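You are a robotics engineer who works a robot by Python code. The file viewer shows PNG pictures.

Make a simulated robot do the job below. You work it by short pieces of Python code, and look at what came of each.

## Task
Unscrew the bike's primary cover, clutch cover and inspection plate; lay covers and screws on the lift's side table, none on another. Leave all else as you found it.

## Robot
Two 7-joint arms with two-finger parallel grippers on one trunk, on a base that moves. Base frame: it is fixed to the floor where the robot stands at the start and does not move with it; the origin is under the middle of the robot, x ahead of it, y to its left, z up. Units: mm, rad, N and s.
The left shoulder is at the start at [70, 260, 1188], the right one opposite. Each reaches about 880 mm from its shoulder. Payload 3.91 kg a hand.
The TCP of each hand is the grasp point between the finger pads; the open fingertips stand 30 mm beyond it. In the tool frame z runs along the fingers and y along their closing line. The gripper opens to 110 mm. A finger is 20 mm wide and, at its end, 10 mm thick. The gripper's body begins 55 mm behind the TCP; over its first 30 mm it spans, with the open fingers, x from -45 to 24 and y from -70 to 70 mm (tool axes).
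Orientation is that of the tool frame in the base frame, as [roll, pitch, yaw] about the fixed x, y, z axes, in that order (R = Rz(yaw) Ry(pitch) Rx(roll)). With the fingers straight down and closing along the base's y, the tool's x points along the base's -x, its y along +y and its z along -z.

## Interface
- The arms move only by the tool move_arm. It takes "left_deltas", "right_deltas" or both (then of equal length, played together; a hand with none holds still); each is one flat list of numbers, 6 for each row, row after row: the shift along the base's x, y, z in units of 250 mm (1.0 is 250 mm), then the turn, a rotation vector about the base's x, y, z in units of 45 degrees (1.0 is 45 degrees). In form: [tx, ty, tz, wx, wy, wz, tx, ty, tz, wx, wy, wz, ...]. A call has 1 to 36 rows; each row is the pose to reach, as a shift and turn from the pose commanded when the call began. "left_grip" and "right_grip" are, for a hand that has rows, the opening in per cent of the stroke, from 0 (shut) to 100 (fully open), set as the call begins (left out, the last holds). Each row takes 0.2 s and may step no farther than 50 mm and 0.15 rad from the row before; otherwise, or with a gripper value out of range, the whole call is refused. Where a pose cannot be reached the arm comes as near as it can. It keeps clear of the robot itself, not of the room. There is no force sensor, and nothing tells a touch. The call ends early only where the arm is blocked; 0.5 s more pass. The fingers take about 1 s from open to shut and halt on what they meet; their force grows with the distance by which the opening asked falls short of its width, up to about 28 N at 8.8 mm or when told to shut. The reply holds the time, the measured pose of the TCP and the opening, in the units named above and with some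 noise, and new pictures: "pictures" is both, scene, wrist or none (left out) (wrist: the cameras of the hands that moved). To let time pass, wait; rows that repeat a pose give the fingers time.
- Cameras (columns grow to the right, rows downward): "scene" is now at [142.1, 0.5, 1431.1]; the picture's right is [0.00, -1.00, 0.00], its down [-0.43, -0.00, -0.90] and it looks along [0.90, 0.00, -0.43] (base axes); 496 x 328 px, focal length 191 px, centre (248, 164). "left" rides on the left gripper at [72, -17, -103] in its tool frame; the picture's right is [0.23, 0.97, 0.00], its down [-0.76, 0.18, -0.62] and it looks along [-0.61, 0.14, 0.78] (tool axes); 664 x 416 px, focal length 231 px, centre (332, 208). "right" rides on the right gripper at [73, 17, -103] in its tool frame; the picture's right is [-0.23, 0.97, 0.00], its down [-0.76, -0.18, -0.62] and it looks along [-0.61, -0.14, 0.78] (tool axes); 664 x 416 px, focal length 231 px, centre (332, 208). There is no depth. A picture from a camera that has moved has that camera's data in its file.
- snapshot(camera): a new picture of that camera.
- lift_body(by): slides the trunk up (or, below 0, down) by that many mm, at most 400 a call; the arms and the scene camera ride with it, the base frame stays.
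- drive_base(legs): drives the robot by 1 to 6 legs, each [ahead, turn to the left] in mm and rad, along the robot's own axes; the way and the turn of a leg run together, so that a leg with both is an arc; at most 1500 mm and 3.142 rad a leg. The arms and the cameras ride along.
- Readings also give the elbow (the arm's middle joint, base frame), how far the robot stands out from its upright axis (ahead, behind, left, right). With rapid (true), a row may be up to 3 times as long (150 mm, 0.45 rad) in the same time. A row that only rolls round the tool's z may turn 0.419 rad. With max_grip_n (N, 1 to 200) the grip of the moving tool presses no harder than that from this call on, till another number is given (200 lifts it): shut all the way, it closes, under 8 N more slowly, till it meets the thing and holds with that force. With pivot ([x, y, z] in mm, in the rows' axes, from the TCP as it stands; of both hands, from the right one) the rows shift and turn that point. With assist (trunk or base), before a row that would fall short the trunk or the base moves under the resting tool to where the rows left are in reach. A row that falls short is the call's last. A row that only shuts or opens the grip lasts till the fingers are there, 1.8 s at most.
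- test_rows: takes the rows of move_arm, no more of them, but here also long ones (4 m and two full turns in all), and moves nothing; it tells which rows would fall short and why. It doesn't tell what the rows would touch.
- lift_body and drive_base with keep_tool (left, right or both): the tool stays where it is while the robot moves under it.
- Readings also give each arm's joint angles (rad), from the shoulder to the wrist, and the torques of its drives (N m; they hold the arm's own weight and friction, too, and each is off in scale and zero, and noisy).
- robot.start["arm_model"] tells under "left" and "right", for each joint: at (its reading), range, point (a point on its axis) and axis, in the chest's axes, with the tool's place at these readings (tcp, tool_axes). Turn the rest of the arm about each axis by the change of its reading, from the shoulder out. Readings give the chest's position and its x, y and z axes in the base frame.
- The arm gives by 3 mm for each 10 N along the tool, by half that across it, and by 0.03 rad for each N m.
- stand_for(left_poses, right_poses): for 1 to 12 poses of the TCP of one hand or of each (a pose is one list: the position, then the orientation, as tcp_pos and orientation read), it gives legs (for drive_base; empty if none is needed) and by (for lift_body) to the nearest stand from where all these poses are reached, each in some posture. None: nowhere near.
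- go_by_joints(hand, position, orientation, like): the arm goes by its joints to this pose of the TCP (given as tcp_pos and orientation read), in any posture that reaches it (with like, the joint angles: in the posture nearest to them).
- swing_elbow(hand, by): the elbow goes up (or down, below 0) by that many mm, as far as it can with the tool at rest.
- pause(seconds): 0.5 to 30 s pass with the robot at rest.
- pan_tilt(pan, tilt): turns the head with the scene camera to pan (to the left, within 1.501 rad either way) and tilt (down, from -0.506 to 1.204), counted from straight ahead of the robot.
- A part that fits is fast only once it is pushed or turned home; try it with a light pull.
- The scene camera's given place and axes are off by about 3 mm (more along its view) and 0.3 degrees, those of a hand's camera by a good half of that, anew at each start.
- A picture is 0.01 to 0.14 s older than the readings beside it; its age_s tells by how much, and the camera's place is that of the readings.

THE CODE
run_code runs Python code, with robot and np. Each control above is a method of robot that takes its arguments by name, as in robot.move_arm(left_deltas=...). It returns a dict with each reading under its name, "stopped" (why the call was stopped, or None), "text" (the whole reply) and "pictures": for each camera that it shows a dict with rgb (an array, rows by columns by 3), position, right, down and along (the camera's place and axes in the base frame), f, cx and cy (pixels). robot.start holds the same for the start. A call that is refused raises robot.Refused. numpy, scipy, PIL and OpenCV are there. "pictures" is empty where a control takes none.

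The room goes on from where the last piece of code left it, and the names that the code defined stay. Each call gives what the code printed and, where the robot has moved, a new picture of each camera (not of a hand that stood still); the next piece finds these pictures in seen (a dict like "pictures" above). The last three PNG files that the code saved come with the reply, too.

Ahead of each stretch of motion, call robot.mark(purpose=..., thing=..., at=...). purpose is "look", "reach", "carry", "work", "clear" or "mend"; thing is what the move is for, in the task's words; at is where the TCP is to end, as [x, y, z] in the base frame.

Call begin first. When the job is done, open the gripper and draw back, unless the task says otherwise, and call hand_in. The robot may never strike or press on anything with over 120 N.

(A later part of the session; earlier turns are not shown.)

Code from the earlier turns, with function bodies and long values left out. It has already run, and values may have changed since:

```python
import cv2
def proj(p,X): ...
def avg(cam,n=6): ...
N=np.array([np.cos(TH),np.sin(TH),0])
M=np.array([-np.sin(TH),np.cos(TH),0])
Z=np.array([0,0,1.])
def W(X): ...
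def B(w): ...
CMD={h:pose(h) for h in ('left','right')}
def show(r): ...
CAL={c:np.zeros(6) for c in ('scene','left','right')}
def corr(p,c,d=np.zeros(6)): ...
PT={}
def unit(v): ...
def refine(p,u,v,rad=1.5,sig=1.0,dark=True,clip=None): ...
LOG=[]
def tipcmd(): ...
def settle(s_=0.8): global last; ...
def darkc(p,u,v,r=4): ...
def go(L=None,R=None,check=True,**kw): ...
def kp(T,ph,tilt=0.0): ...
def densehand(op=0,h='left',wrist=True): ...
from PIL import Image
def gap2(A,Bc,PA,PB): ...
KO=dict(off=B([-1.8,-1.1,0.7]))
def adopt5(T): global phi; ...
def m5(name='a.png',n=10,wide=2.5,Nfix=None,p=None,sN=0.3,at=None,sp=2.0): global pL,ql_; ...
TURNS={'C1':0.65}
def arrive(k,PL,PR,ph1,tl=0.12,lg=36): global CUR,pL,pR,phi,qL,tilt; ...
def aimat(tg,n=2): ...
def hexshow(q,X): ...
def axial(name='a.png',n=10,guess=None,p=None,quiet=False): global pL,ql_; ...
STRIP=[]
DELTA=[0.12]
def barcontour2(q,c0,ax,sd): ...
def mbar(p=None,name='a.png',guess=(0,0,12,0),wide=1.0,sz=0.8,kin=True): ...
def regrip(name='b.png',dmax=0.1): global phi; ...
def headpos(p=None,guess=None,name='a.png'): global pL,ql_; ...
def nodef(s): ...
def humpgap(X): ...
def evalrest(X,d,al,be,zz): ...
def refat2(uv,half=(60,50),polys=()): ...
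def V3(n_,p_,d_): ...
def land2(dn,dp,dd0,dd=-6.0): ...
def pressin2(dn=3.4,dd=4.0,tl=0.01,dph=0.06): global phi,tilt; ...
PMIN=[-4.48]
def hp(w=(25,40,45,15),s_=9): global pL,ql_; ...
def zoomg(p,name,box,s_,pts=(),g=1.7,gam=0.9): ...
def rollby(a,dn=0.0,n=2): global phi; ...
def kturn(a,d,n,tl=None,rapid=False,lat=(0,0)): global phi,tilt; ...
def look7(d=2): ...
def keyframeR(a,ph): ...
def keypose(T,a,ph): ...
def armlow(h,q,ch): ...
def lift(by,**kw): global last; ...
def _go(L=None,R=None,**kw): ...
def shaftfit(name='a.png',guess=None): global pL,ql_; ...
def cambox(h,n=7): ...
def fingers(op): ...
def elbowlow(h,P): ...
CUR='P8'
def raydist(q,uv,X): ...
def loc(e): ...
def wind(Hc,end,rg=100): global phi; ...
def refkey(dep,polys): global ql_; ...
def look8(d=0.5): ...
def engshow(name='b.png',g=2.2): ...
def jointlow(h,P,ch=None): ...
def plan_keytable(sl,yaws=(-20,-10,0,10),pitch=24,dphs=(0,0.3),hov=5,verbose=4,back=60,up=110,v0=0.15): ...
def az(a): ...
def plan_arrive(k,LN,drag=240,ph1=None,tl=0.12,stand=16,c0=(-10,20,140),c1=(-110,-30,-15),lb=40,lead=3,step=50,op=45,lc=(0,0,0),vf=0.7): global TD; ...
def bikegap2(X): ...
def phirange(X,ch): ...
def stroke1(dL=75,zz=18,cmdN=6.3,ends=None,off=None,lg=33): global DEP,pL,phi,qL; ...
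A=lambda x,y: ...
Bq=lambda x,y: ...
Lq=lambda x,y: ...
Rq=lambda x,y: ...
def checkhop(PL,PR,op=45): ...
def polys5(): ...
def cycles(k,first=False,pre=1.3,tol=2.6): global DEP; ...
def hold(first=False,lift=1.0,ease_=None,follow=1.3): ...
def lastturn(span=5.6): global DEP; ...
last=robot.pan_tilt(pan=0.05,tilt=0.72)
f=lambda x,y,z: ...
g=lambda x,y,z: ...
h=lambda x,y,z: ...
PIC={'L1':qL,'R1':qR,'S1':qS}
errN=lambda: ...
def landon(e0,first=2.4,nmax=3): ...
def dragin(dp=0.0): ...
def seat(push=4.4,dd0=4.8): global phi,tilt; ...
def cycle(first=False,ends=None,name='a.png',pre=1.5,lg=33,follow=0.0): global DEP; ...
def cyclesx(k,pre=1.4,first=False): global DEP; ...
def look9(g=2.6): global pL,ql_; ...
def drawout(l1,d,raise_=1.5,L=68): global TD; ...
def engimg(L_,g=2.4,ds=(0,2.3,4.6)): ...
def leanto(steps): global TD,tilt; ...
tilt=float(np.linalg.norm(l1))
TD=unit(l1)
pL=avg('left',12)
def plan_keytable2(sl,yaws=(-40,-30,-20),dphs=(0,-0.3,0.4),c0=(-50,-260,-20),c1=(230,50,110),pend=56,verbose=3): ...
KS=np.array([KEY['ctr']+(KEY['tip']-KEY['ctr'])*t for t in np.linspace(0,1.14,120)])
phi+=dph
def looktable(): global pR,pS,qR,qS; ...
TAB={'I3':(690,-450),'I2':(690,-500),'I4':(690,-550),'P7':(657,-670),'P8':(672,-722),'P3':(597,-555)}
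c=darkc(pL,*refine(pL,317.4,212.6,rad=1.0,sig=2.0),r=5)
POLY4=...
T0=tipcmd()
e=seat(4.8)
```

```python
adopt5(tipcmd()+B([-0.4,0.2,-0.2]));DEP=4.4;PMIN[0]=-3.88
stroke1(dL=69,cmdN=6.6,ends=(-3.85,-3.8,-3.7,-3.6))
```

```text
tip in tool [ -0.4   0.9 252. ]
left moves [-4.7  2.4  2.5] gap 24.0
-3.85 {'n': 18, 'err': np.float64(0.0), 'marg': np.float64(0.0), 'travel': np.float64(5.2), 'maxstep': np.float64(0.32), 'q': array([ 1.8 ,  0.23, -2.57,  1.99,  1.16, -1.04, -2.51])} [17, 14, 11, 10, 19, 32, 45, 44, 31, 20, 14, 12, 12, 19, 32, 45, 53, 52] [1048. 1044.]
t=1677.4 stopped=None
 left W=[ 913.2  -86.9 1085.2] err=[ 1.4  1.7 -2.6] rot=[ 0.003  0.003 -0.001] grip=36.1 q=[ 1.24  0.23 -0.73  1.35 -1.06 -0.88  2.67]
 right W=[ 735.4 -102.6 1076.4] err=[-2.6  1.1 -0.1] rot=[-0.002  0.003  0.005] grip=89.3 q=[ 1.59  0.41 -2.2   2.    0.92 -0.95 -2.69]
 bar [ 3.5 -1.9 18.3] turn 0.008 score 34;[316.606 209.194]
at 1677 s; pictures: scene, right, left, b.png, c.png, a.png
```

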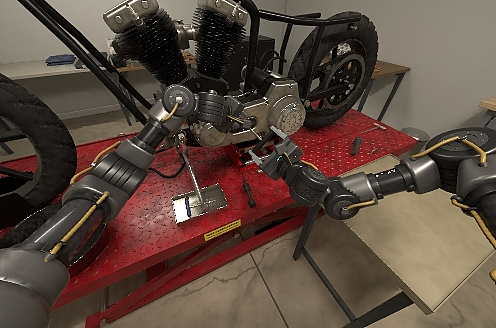

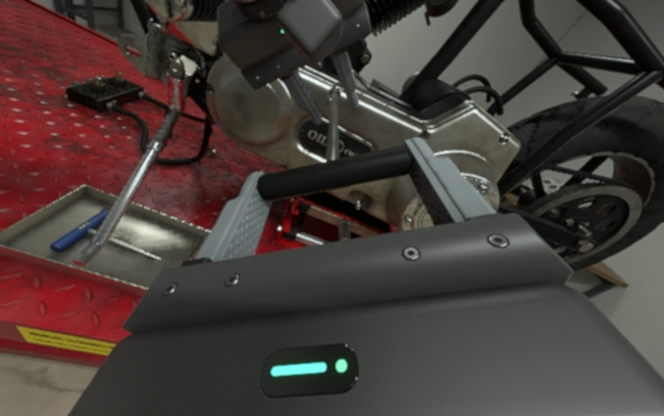

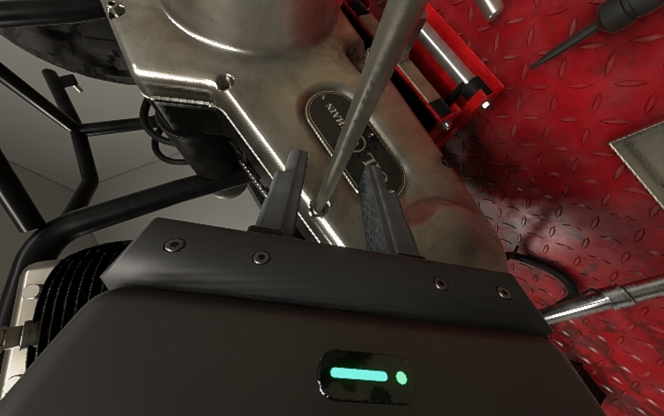

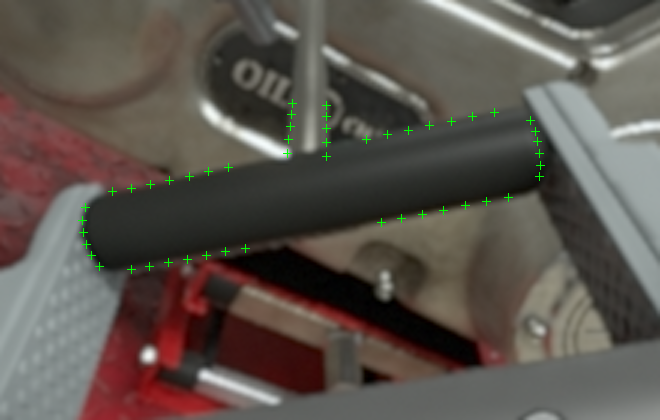

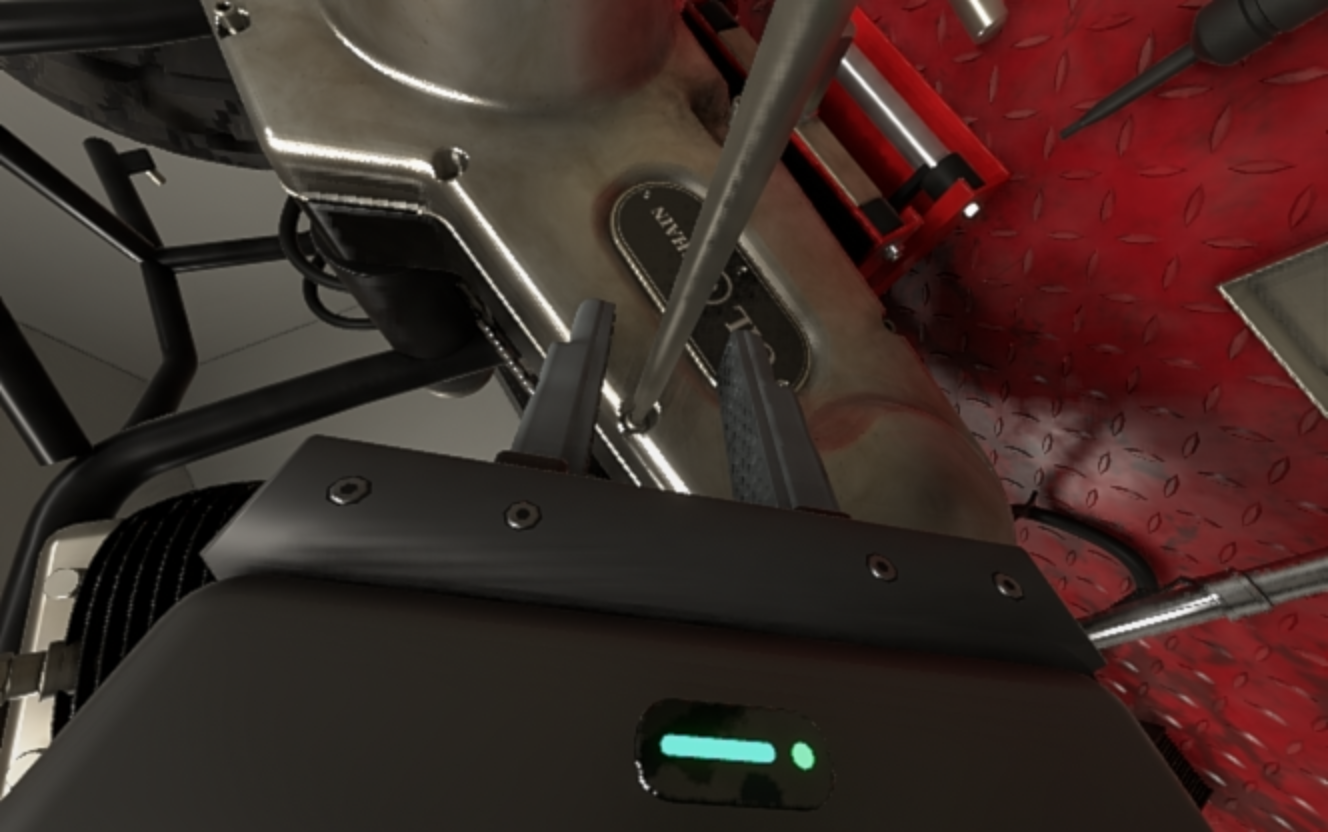

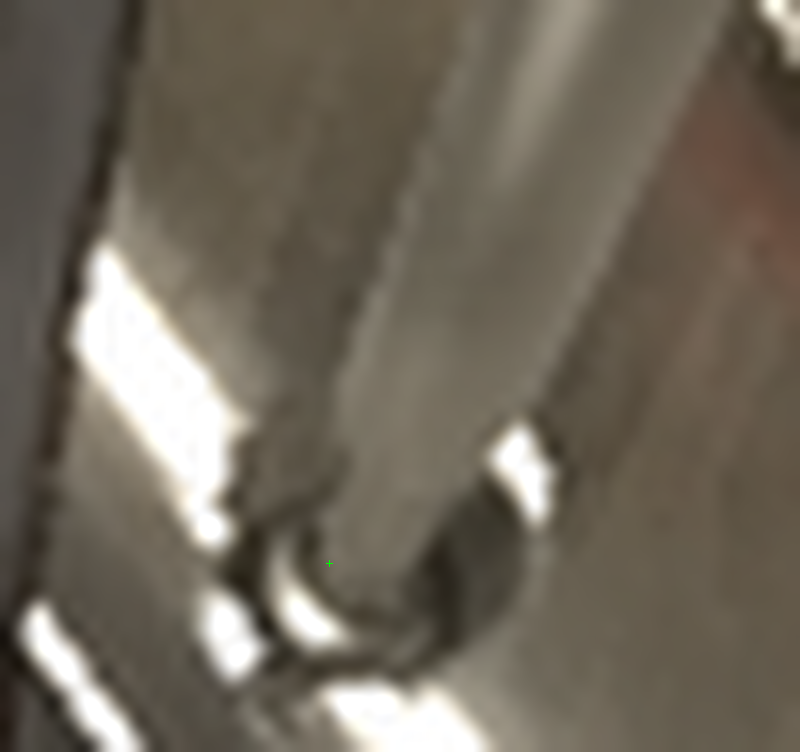

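```python
POLY4b=[[(130,57),(175,22),(250,45),(330,80),(330,115),(303,140),(280,152),(220,112),(145,108)],[(303,207),(309,207),(313,219),(331,219),(343,243),(307,238)]]
refat2((318.2,210.2),polys=POLY4b);DEP=axial(guess=3.3,p=pL);D0=3.4;T00=TURNS[CUR];DELTA[0]=0.005
cyclesx(3,first=True)
```

```text
ref shift [1.6 1. ]
mask 7353
t 1677.4 turns 0.86 tip [4.28 0.08 0.38] score 42 cmdN 5.6 errR [-2.6  1.1 -0.1] grips 36.1 89.3
shaft in left tool [ 0.  -0.7 18.1] [-0.85  -0.     0.527] tip is 65 ahead
 bar [ 2.7 -4.5 16.8] turn 0.016 score 37; sag [ 2.6 -1.9] bar [-0.4 -0.2 17.6] turn 0.002 score 39;grip 89.4 tip in tool [ -0.2   3.2 252.6] [ -0.8   1.8 252.5]
t 1690.6 turns 1.87 tip [2.1  0.   1.69] score 42 cmdN 4.2 errR [-1.9  1.   0.1] grips 36.9 89.4
phi -3.88 [ 1.54  0.44 -2.08  2.03  0.82 -0.96 -2.75]
expected 2.1 arm 2.3
 bar [-1.9 -4.1 17.1] turn 0.013 score 38; sag [ 1.1 -3. ] bar [ 0.3 -0.9 18.3] turn -0.006 score 38;grip 89.5 tip in tool [  1.5   2.8 252.6] [  0.9   2.4 252.6]
t 1703.1 turns 2.87 tip [-0.87  0.43 -0.58] score 40 cmdN 2.9 errR [-3.  -2.3  1.7] grips 36.5 89.5
phi -3.88 [ 1.52  0.46 -2.06  2.03  0.81 -0.96 -2.76]
expected 0.9 arm -0.0
 bar [-1.  -3.7 18.2] turn 0.010 score 38; sag [ 0.9 -2.6] bar [-0.9 -0.3 19.3] turn 0.034 score 38;grip 89.4 tip in tool [  1.2   2.5 252.6] [  2.2   2.4 253.9]
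t 1716.2 turns 3.86 tip [-1.83 -0.13 -0.28] score 45 cmdN 1.7 errR [-3.3  0.4  0.2] grips 36.4 89.4
phi -3.88 [ 1.58  0.43 -2.13  2.05  0.86 -0.99 -2.74]
expected -0.4 arm -1.6
at 1716 s; pictures: scene, right, b.png, a.png
```

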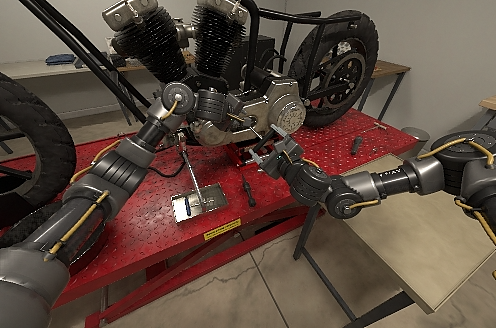

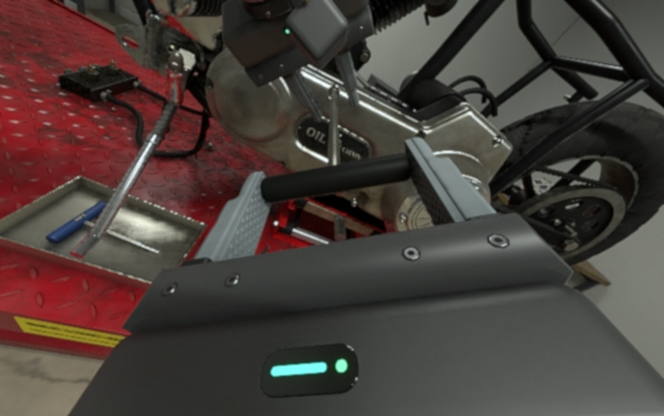

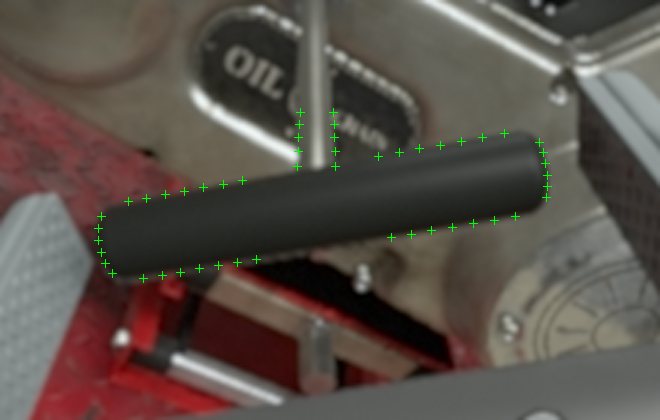

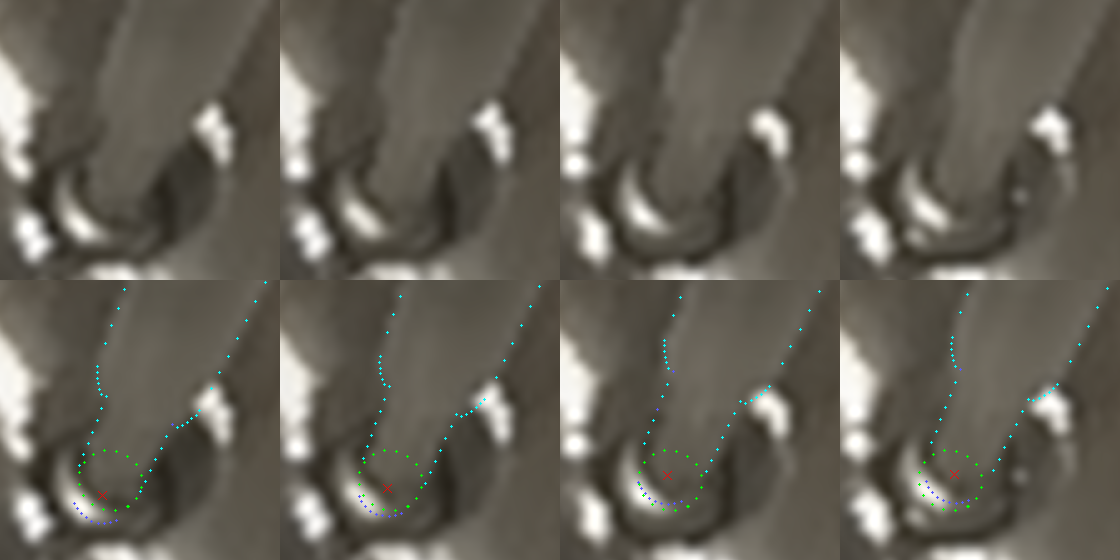

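```python
D0-=0.5;cyclesx(3,pre=1.4);cyclesx(1,pre=1.1)
```

```text
bar [-0.2 -3.4 20.1] turn 0.053 score 37; sag [ 2.  -0.9] bar [ 0.6  0.6 18.8] turn -0.010 score 41;grip 89.0 tip in tool [ -0.6   2.1 252.6] [  0.8   0.8 252.9]
t 1729.9 turns 4.87 tip [-2.64  0.11 -1.73] score 44 cmdN -0.1 errR [-1.8  1.1  1.1] grips 36.6 89.0
phi -3.88 [ 1.47  0.48 -1.99  2.05  0.8  -0.95 -2.81]
expected -2.1 arm -1.9
 bar [-0.1 -3.1 17.4] turn 0.007 score 39; sag [ 0.9 -1.7] bar [ 0.5  0.8 18.4] turn 0.041 score 39;grip 89.6 tip in tool [  0.6   1.9 252.6] [  0.1   1.2 254.1]
t 1743.0 turns 5.87 tip [-3.25 -0.16 -2.34] score 44 cmdN -1.3 errR [-2.4 -0.8  0.4] grips 36.7 89.4
phi -3.88 [ 1.52  0.45 -2.09  2.05  0.88 -0.96 -2.81]
expected -3.4 arm -3.7
 bar [ 0.  -0.1 18.3] turn 0.045 score 39; sag [-1.2  0.5] bar [ 0.6 -1.1 18.5] turn -0.004 score 40;grip 89.3 tip in tool [  0.4  -1.2 252.6] [  1.4   0.5 252.4]
t 1757.3 turns 6.87 tip [-4.65 -0.22 -2.53] score 43 cmdN -2.6 errR [-2.2 -0.2  0.1] grips 36.7 89.3
phi -3.88 [ 1.42  0.48 -1.95  2.05  0.82 -0.94 -2.88]
expected -4.6 arm -4.7
 bar [ 0.8 -1.1 18.2] turn 0.005 score 37; sag [-0.   0.3] bar [-0.5 -0.8 19.2] turn -0.003 score 39;grip 89.1 tip in tool [ -0.2  -0.2 252.6] [ -1.1  -1.2 253.5]
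t 1770.5 turns 7.87 tip [-6.73 -0.32 -2.39] score 45 cmdN -4.1 errR [-1.8 -1.1  0.9] grips 36.5 89.1
phi -3.88 [ 1.48  0.46 -2.04  2.05  0.88 -0.96 -2.85]
expected -5.9 arm -5.9
at 1771 s; pictures: scene, right, b.png, a.png
```

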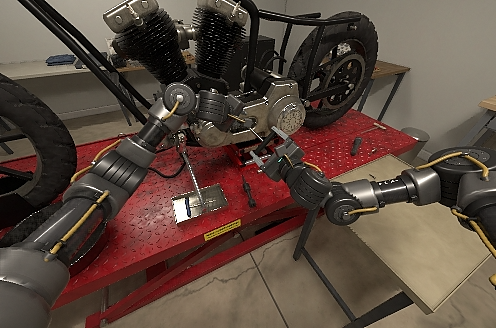

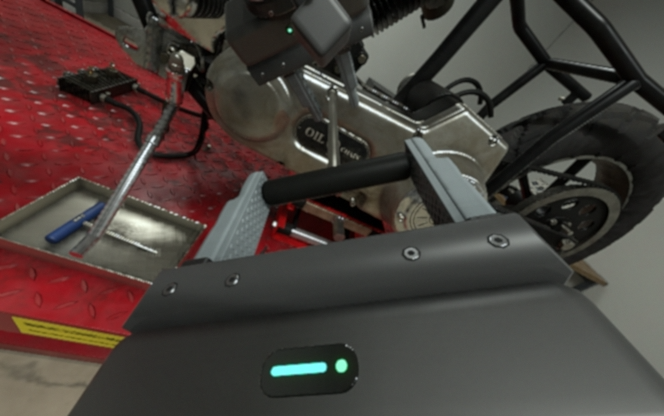

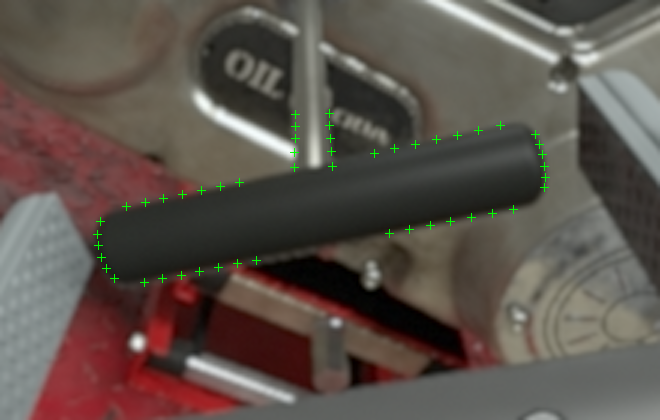

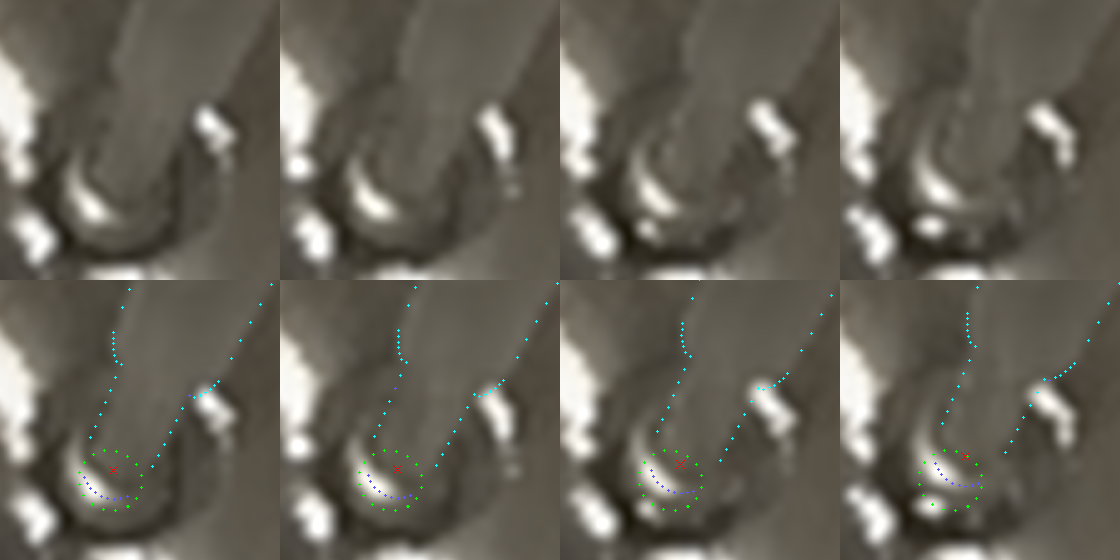

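```python
lastturn(2.7);STRIP.clear();look9(2.0)
def draw1(n=12,tw=2.3,d=9.0):
    global phi
    robot.mark(purpose='work',thing='primary cover screw: draw it out on the key',at=[float(x) for x in CMD['right'][0]-70*N])
    n0=(tipcmd()-PT[CUR])@N;global TD,tilt;TD=Z.copy();P=[]
    for i in range(1,n+1):
        t=i/n;tl=0.11*min(1,0.15+1.6*t);P.append(kp(PT[CUR]+B([n0-d*(0.25*t+0.75*t*t),0,-22*tl*min(1,0.4+t)]),phi-tw*t,tl))
    go(R=P,rapid=True,quiet=True);phi-=tw;tilt=0.11;settle(0.5);look9(2.0)
    e=m5(p=pL,at=[n0-d+errN(),0,-2],wide=3,sp=3,sN=0.3,name='b.png');Image.fromarray(engimg(LOG[-1],g=2.0)).save('c.png')
draw1()
```

```text
bar [-0.8 -0.8 18.2] turn 0.002 score 39; sag [-0.6  0.1] bar [-0.3 -0.7 20. ] turn -0.003 score 39;grip 89.2 tip in tool [  0.3  -0.5 252.6] [  0.4  -0.6 253.4]
 bar [-1.5 -1.8 20.2] turn -0.001 score 37;0.27
phi -0.55 tip [-6.3 -0.   0. ] tq7 0.29 grip 89.2 err [-0.2  1.2  0.8] [0.001 0.005 0.003]
t 1782.9 turns 8.34 tip [-5.94  0.24 -3.36] score 44 cmdN -6.3 errR [-0.2  1.2  0.8] grips 36.4 89.2
tip cmd [-6.3 -0.   0. ] err [-0.2  1.2  0.8]
tip cmd [-15.3   0.   -2.4] err [-0.6 -0.7 -0.9]
t 1786.4 phi -2.85 tip [-15.84   0.44  -0.93] cmd [-15.3   0.   -2.4] axis [-0.005  0.121] score 31 err [-0.6 -0.7 -0.9] scale -0.08 tq [15.19, -1.06, 6.03, 2.8, 2.03, 0.82, 0.29]
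at 1786 s; pictures: scene, right, a.png, b.png, c.png
```

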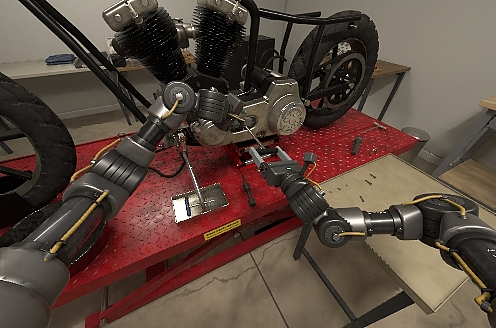

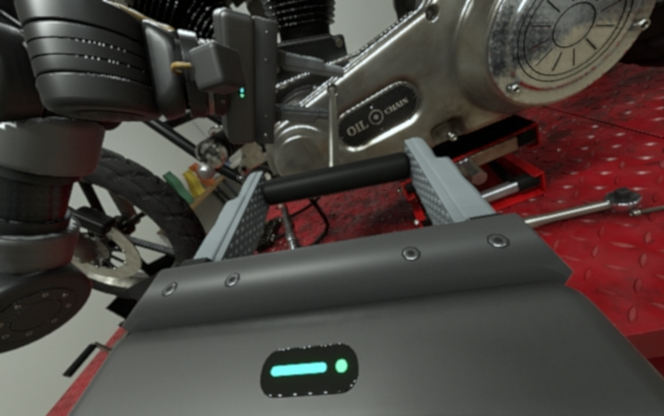

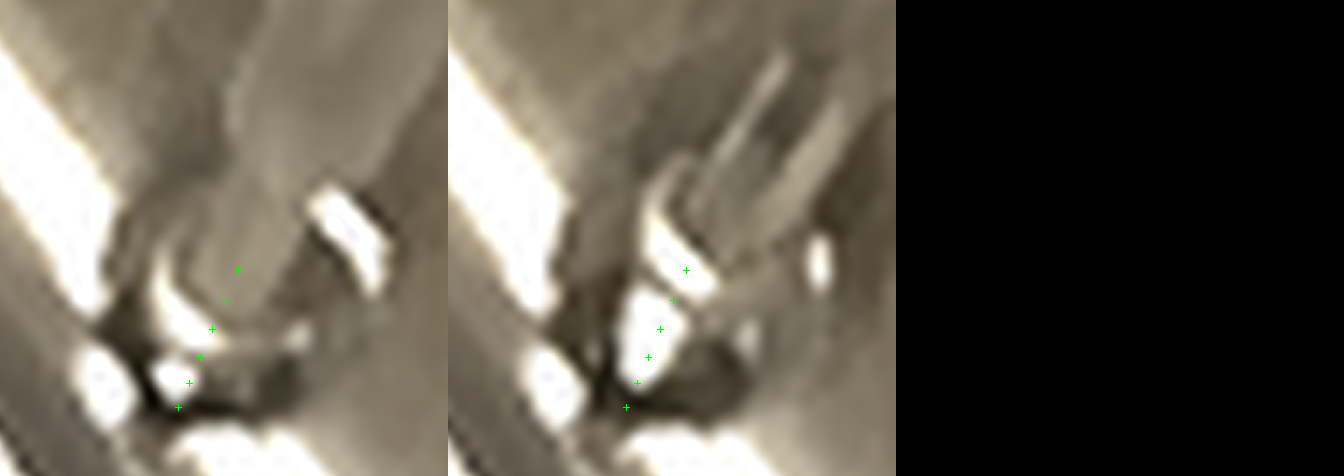

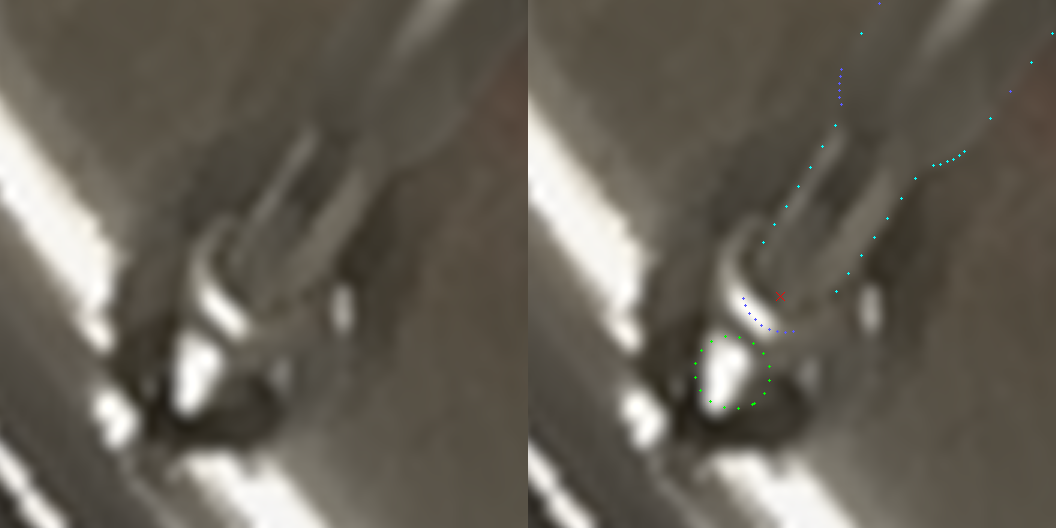

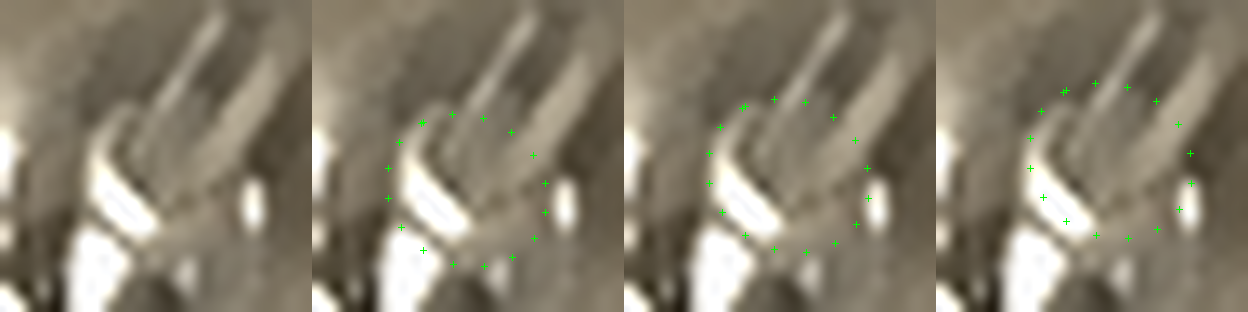

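```python
l1=0.22*Z+0.03*M;P=drawout(l1,[-1,-0.02,-0.12],raise_=-0.5,L=74)
go(L=[CMD['left']],R=P,lg=74,quiet=True);tilt=float(np.linalg.norm(l1));TD=unit(l1);settle(0.5)
pL=avg('left',12);qL=corr(pL,CAL['left']);u=proj(qL,tipcmd());zoomg(pL,'b.png',(int(u[0])-55,int(u[1])-40,int(u[0])+45,int(u[1])+60),7,pts=[u],g=1.7)
res=plan_keytable2((615,-500),yaws=(-30,-20,-10),dphs=(0,-0.4),c0=(-60,-170,-50),c1=(240,40,110));P=res[0][1];print(gap2(densehand(82,'left'),KS,[CMD['left']],P[:7]),[round(bikegap2(W(p+KS@R.T)).min()) for p,R in P[:14]])
```

```text
True [32, 30, 28, 28, 28, 29, 29, 31, 32, 33, 33, 34] [58, 65, 72, 77, 80, 85, 92, 102, 113, 123, 129, 132] [997. 926.] {'n': 12, 'err': np.float64(0.0), 'marg': np.float64(0.29), 'travel': np.float64(0.6), 'maxstep': np.float64(0.08), 'q': array([ 0.99,  0.57, -1.87,  2.11,  1.18, -0.47, -2.34])}
({'n': 26, 'err': np.float64(0.0), 'marg': np.float64(0.3), 'travel': np.float64(3.7), 'maxstep': np.float64(0.25), 'q': array([ 1.65,  1.32, -1.7 ,  1.81, -0.93, -0.08, -1.55])}, -10, -0.4, 94, array([1003.,  870.]), 16)
({'n': 26, 'err': np.float64(0.0), 'marg': np.float64(0.3), 'travel': np.float64(3.8), 'maxstep': np.float64(0.24), 'q': array([ 1.62,  1.32, -1.67,  1.8 , -0.94, -0.08, -1.16])}, -10, 0, 90, array([1003.,  870.]), 16)
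({'n': 25, 'err': np.float64(0.0), 'marg': np.float64(0.3), 'travel': np.float64(3.8), 'maxstep': np.float64(0.29), 'q': array([ 1.64,  1.29, -1.68,  1.94, -0.99, -0.26, -1.26])}, -20, -0.4, 93, array([1003.,  866.]), 15)
[(889, -113, 1063, -12), (874, -133, 1057, -11), (855, -166, 1044, -9), (840, -201, 1027, -8), (831, -239, 1006, -6), (830, -278, 981, -4), (824, -316, 954, -1), (807, -350, 926, 1), (787, -381, 898, 3), (766, -407, 873, 3), (743, -429, 849, 3), (711, -452, 821, 7), (672, -471, 792, 14), (630, -485, 767, 19), (601, -492, 752, 22), (586, -495, 745, 24), (587, -495, 745, 26), (588, -495, 746, 31), (589, -495, 747, 35), (591, -496, 747, 40), (593, -496, 749, 45), (594, -496, 751, 49), (596, -497, 752, 54), (597, -497, 753, 56), (597, -497, 751, 56), (595, -497, 751, 56)]
[40, 43, 69, 107, 150, 195, 242] [55, 69, 88, 84, 66, 57, 68, 85, 112, 111, 87, 57, 25, -3]
at 1790 s; pictures: scene, right, left, b.png
```

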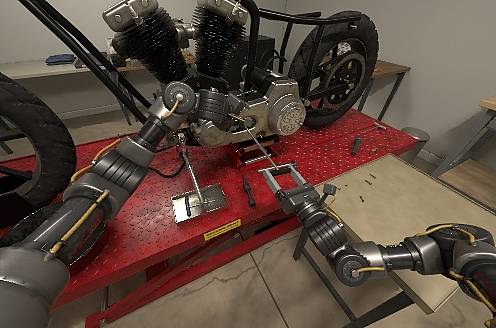

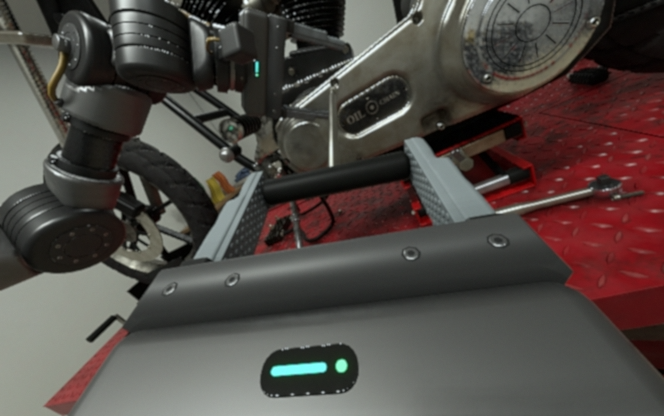

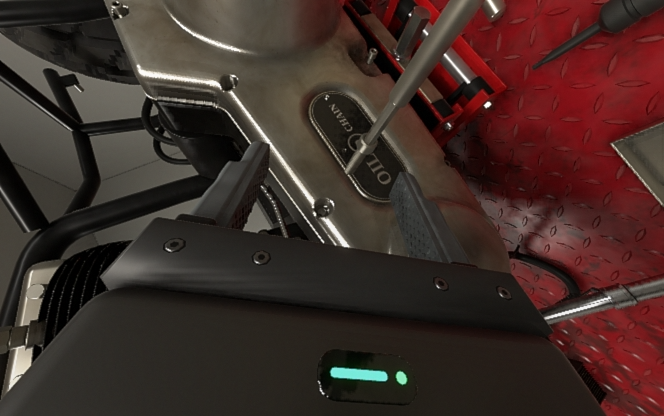

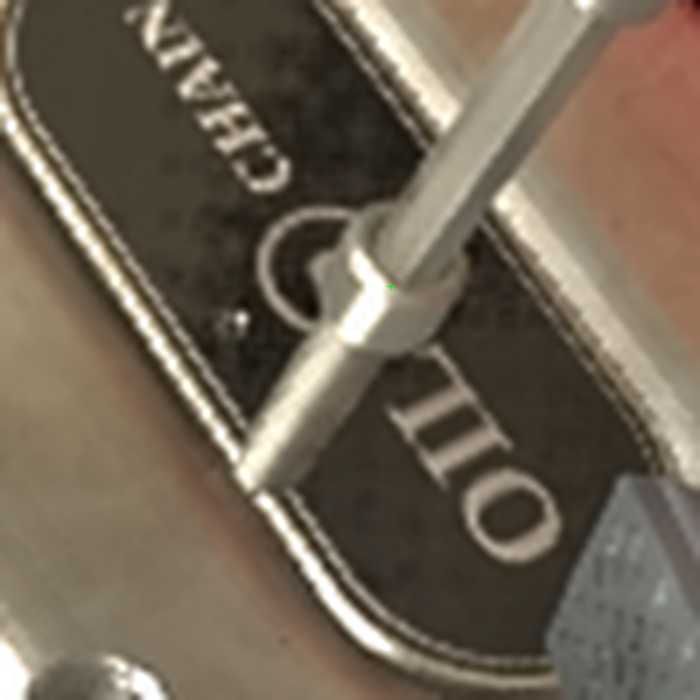

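```python
_,P,a,yaw,dph,low,jl,n1=res[0]
robot.mark(purpose='carry',thing='primary cover screw, on the key, to the side table',at=[float(x) for x in P[-1][0]])
go(R=P,quiet=True);phi+=dph;settle(0.5);show(last);looktable()
PL,PR,ph1,ok=plan_arrive('P2',(58,58,15,15),drag=240,ph1=1.595,stand=19,c0=(20,40,170),c1=(-130,-60,20),lb=25,lc=(0,0,0),lead=4);print(ok)
```

```text
t=1795.7 stopped=None
 left W=[ 911.4  -89.5 1089.4] err=[-0.4  1.  -1.6] rot=[0.005 0.002 0.001] grip=81.9 q=[ 1.26  0.22 -0.72  1.34 -1.08 -0.88  2.68]
 right W=[ 456.  -473.6  961.7] err=[-0.6 -1.3  1. ] rot=[ 0.006 -0.001  0.001] grip=89.2 q=[ 1.66  1.33 -1.72  1.81 -0.92 -0.07 -1.55]
every row is in reach
R {'n': 16, 'err': np.float64(0.0), 'marg': np.float64(0.3), 'travel': np.float64(5.6), 'maxstep': np.float64(0.44), 'q': array([ 0.77,  0.45, -1.59,  1.73,  0.82, -0.34,  2.28])} [937. 865.]
L {'n': 16, 'err': np.float64(0.0), 'marg': np.float64(0.32), 'travel': np.float64(1.4), 'maxstep': np.float64(0.17), 'q': array([ 0.81,  0.37, -0.88,  1.41, -0.12, -0.44,  2.28])} [956. 967.]
left-bike [26, 27, 28, 32, 31, 31, 39, 46, 41, 36, 32, 30, 30, 30, 30, 30]
key-bike [3, 27, 60, 87, 99, 99, 99, 99, 99, 99, 99, 99, 73, 40, 20, 10]
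left-key [522, 506, 479, 445, 402, 352, 303, 256, 212, 168, 122, 75, 30, 11, 17, 21] hands 69
False
at 1796 s; pictures: scene, right, b.png, c.png
```

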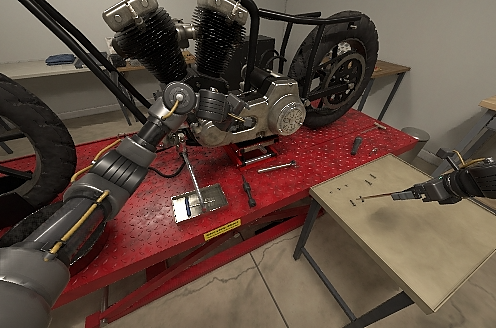

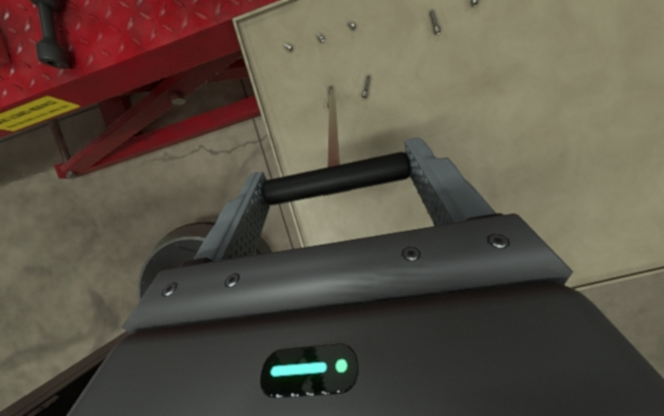

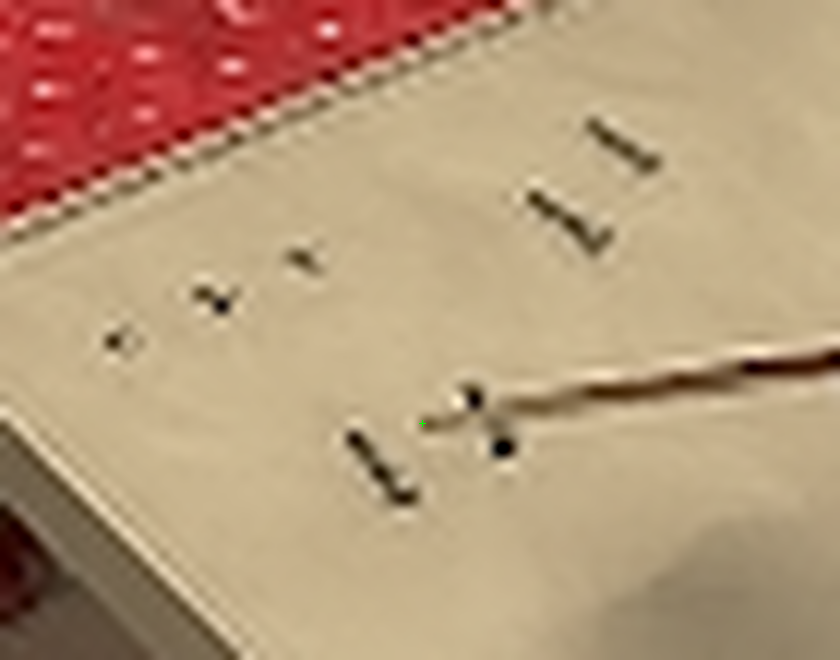

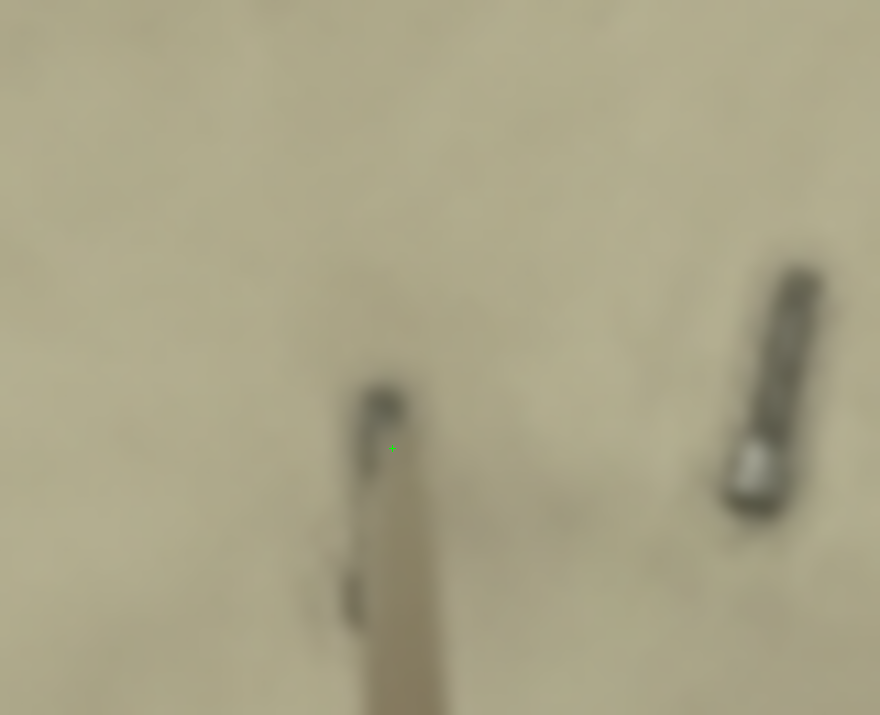

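```python
TAB['P4']=(597,-497)
PL,PR,ph1,ok=plan_arrive('P2',(58,58,15,15),drag=240,ph1=1.595,stand=19,c0=(20,40,170),c1=(-140,-45,0),lb=25,lc=(0,0,0),lead=4)
arrive('P2',PL,PR,ph1,tl=0.12,lg=42)
Image.fromarray(cv2.resize(np.asarray(pL['rgb']).astype(np.uint8),None,fx=2,fy=2)).save('c.png')
```

```text
every row is in reach
R {'n': 16, 'err': np.float64(0.0), 'marg': np.float64(0.29), 'travel': np.float64(5.6), 'maxstep': np.float64(0.45), 'q': array([ 0.77,  0.45, -1.59,  1.73,  0.82, -0.34,  2.28])} [937. 864.]
L {'n': 16, 'err': np.float64(0.0), 'marg': np.float64(0.32), 'travel': np.float64(1.4), 'maxstep': np.float64(0.17), 'q': array([ 0.81,  0.37, -0.88,  1.41, -0.12, -0.44,  2.28])} [956. 967.]
left-bike [26, 27, 28, 32, 31, 31, 39, 46, 41, 36, 32, 30, 30, 30, 30, 30]
key-bike [3, 27, 58, 84, 99, 99, 99, 99, 99, 99, 99, 99, 76, 42, 21, 10]
left-key [522, 506, 479, 445, 402, 352, 302, 254, 210, 169, 123, 76, 33, 15, 19, 21] hands 69
t=1799.7 stopped=None
 left W=[918.8 -65.5 936.2] err=[ 0.1  1.1 -1.2] rot=[ 0.003  0.004 -0.   ] grip=45.8 q=[ 0.81  0.38 -0.89  1.42 -0.12 -0.44  2.29]
 right W=[715.  -94.4 912.5] err=[ 0.2 -0.7  0.1] rot=[-0.003  0.004  0.003] grip=89.2 q=[ 0.82  0.45 -1.67  1.74  0.87 -0.36  2.31]
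predicted [315.7 210.3]
at 1800 s; pictures: scene, right, left, a.png, c.png
```

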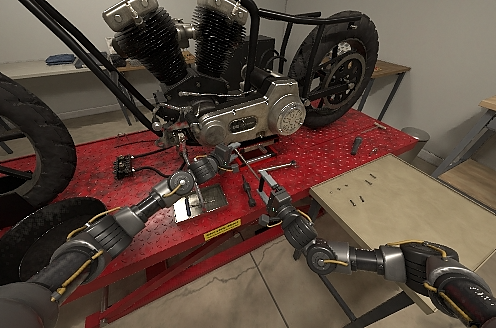

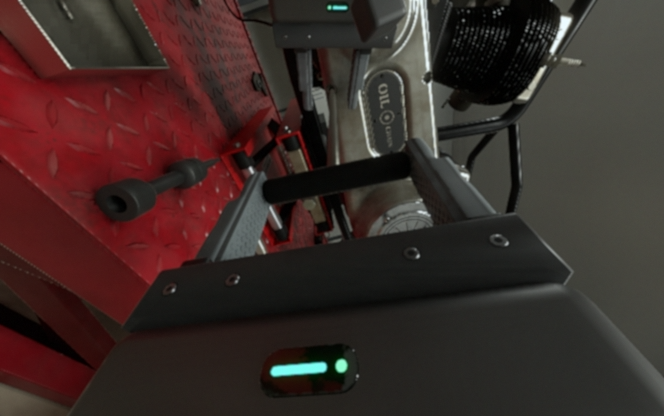

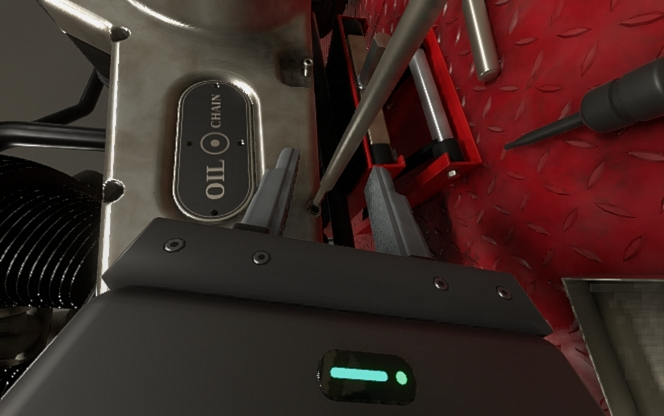

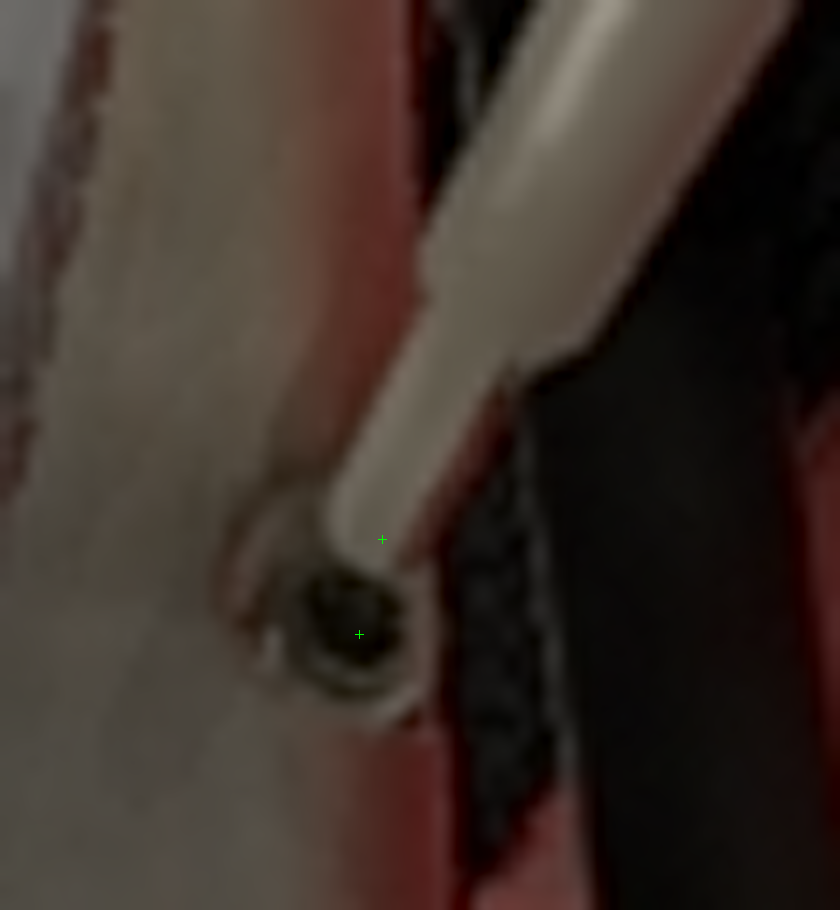

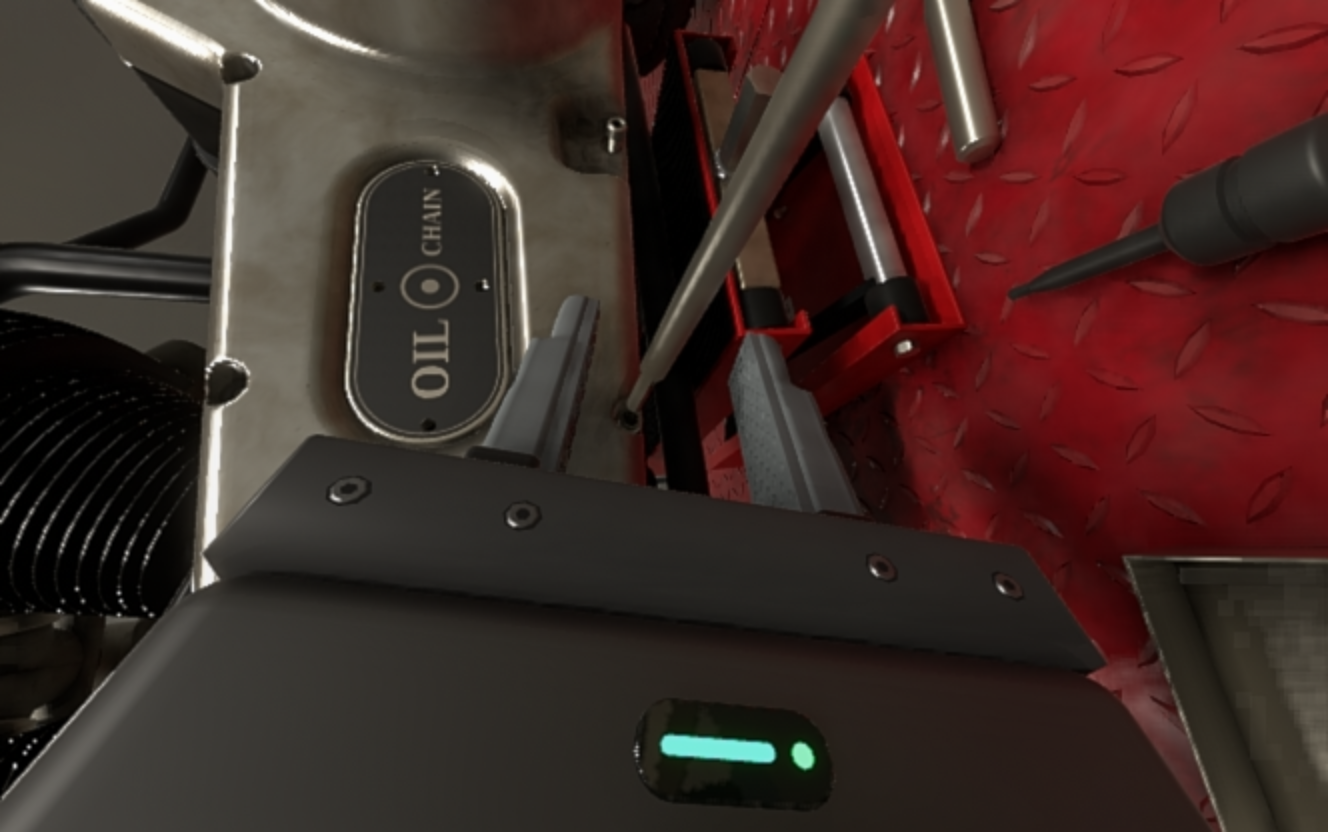

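```python
PIC['L2']=qL;c=darkc(pL,*refine(pL,315.2,209.2,rad=1.0,sig=2.0),r=5);print(c)
POLY2=[[(160,70),(265,60),(268,150),(250,190),(225,215),(165,210)],[(270,45),(316,45),(318,100),(275,95)],[(308,218),(324,218),(326,240),(306,238)],[(308,120),(320,120),(321,170),(308,175)]]
refat2(tuple(c),polys=POLY2)
KO['off']=np.zeros(3);e=m5(p=pL,wide=5,sp=5,at=[-18.6,*W(tipcmd()-PT[CUR])[1:]],name='c.png');print(loc(e))
assert np.abs(e[1:]).max()<5
aimat(W(-4.5*N+1.5*TD),4);e=m5(at=W(-4.5*N+1.5*TD),wide=3,sp=3);print(loc(e))
```

```text
[315.007 209.424]
ref shift [-0.7 -0.9]
mask 9602
t 1799.7 phi 1.59 tip [-18.62   0.91   1.15] cmd [-19.    0.7   1.3] axis [0.063 0.097] score 37 err [ 0.2 -0.7  0.1] scale 0.00 tq [13.85, -0.28, 4.96, 4.52, 2.38, 0.81, 0.25]
[-18.62  -0.22   1.46]
tip in tool [  0.5  -0.7 252.6]
t 1801.4 phi 1.59 tip [-4.52  1.27  1.32] cmd [-4.9  0.8  1.3] axis [0.066 0.096] score 33 err [ 0.3 -1.  -0.4] scale 0.02 tq [14.28, -0.72, 5.07, 4.3, 2.49, 0.77, 0.27]
[-4.52 -0.44  1.78]
at 1801 s; pictures: scene, right, b.png, c.png, a.png
```

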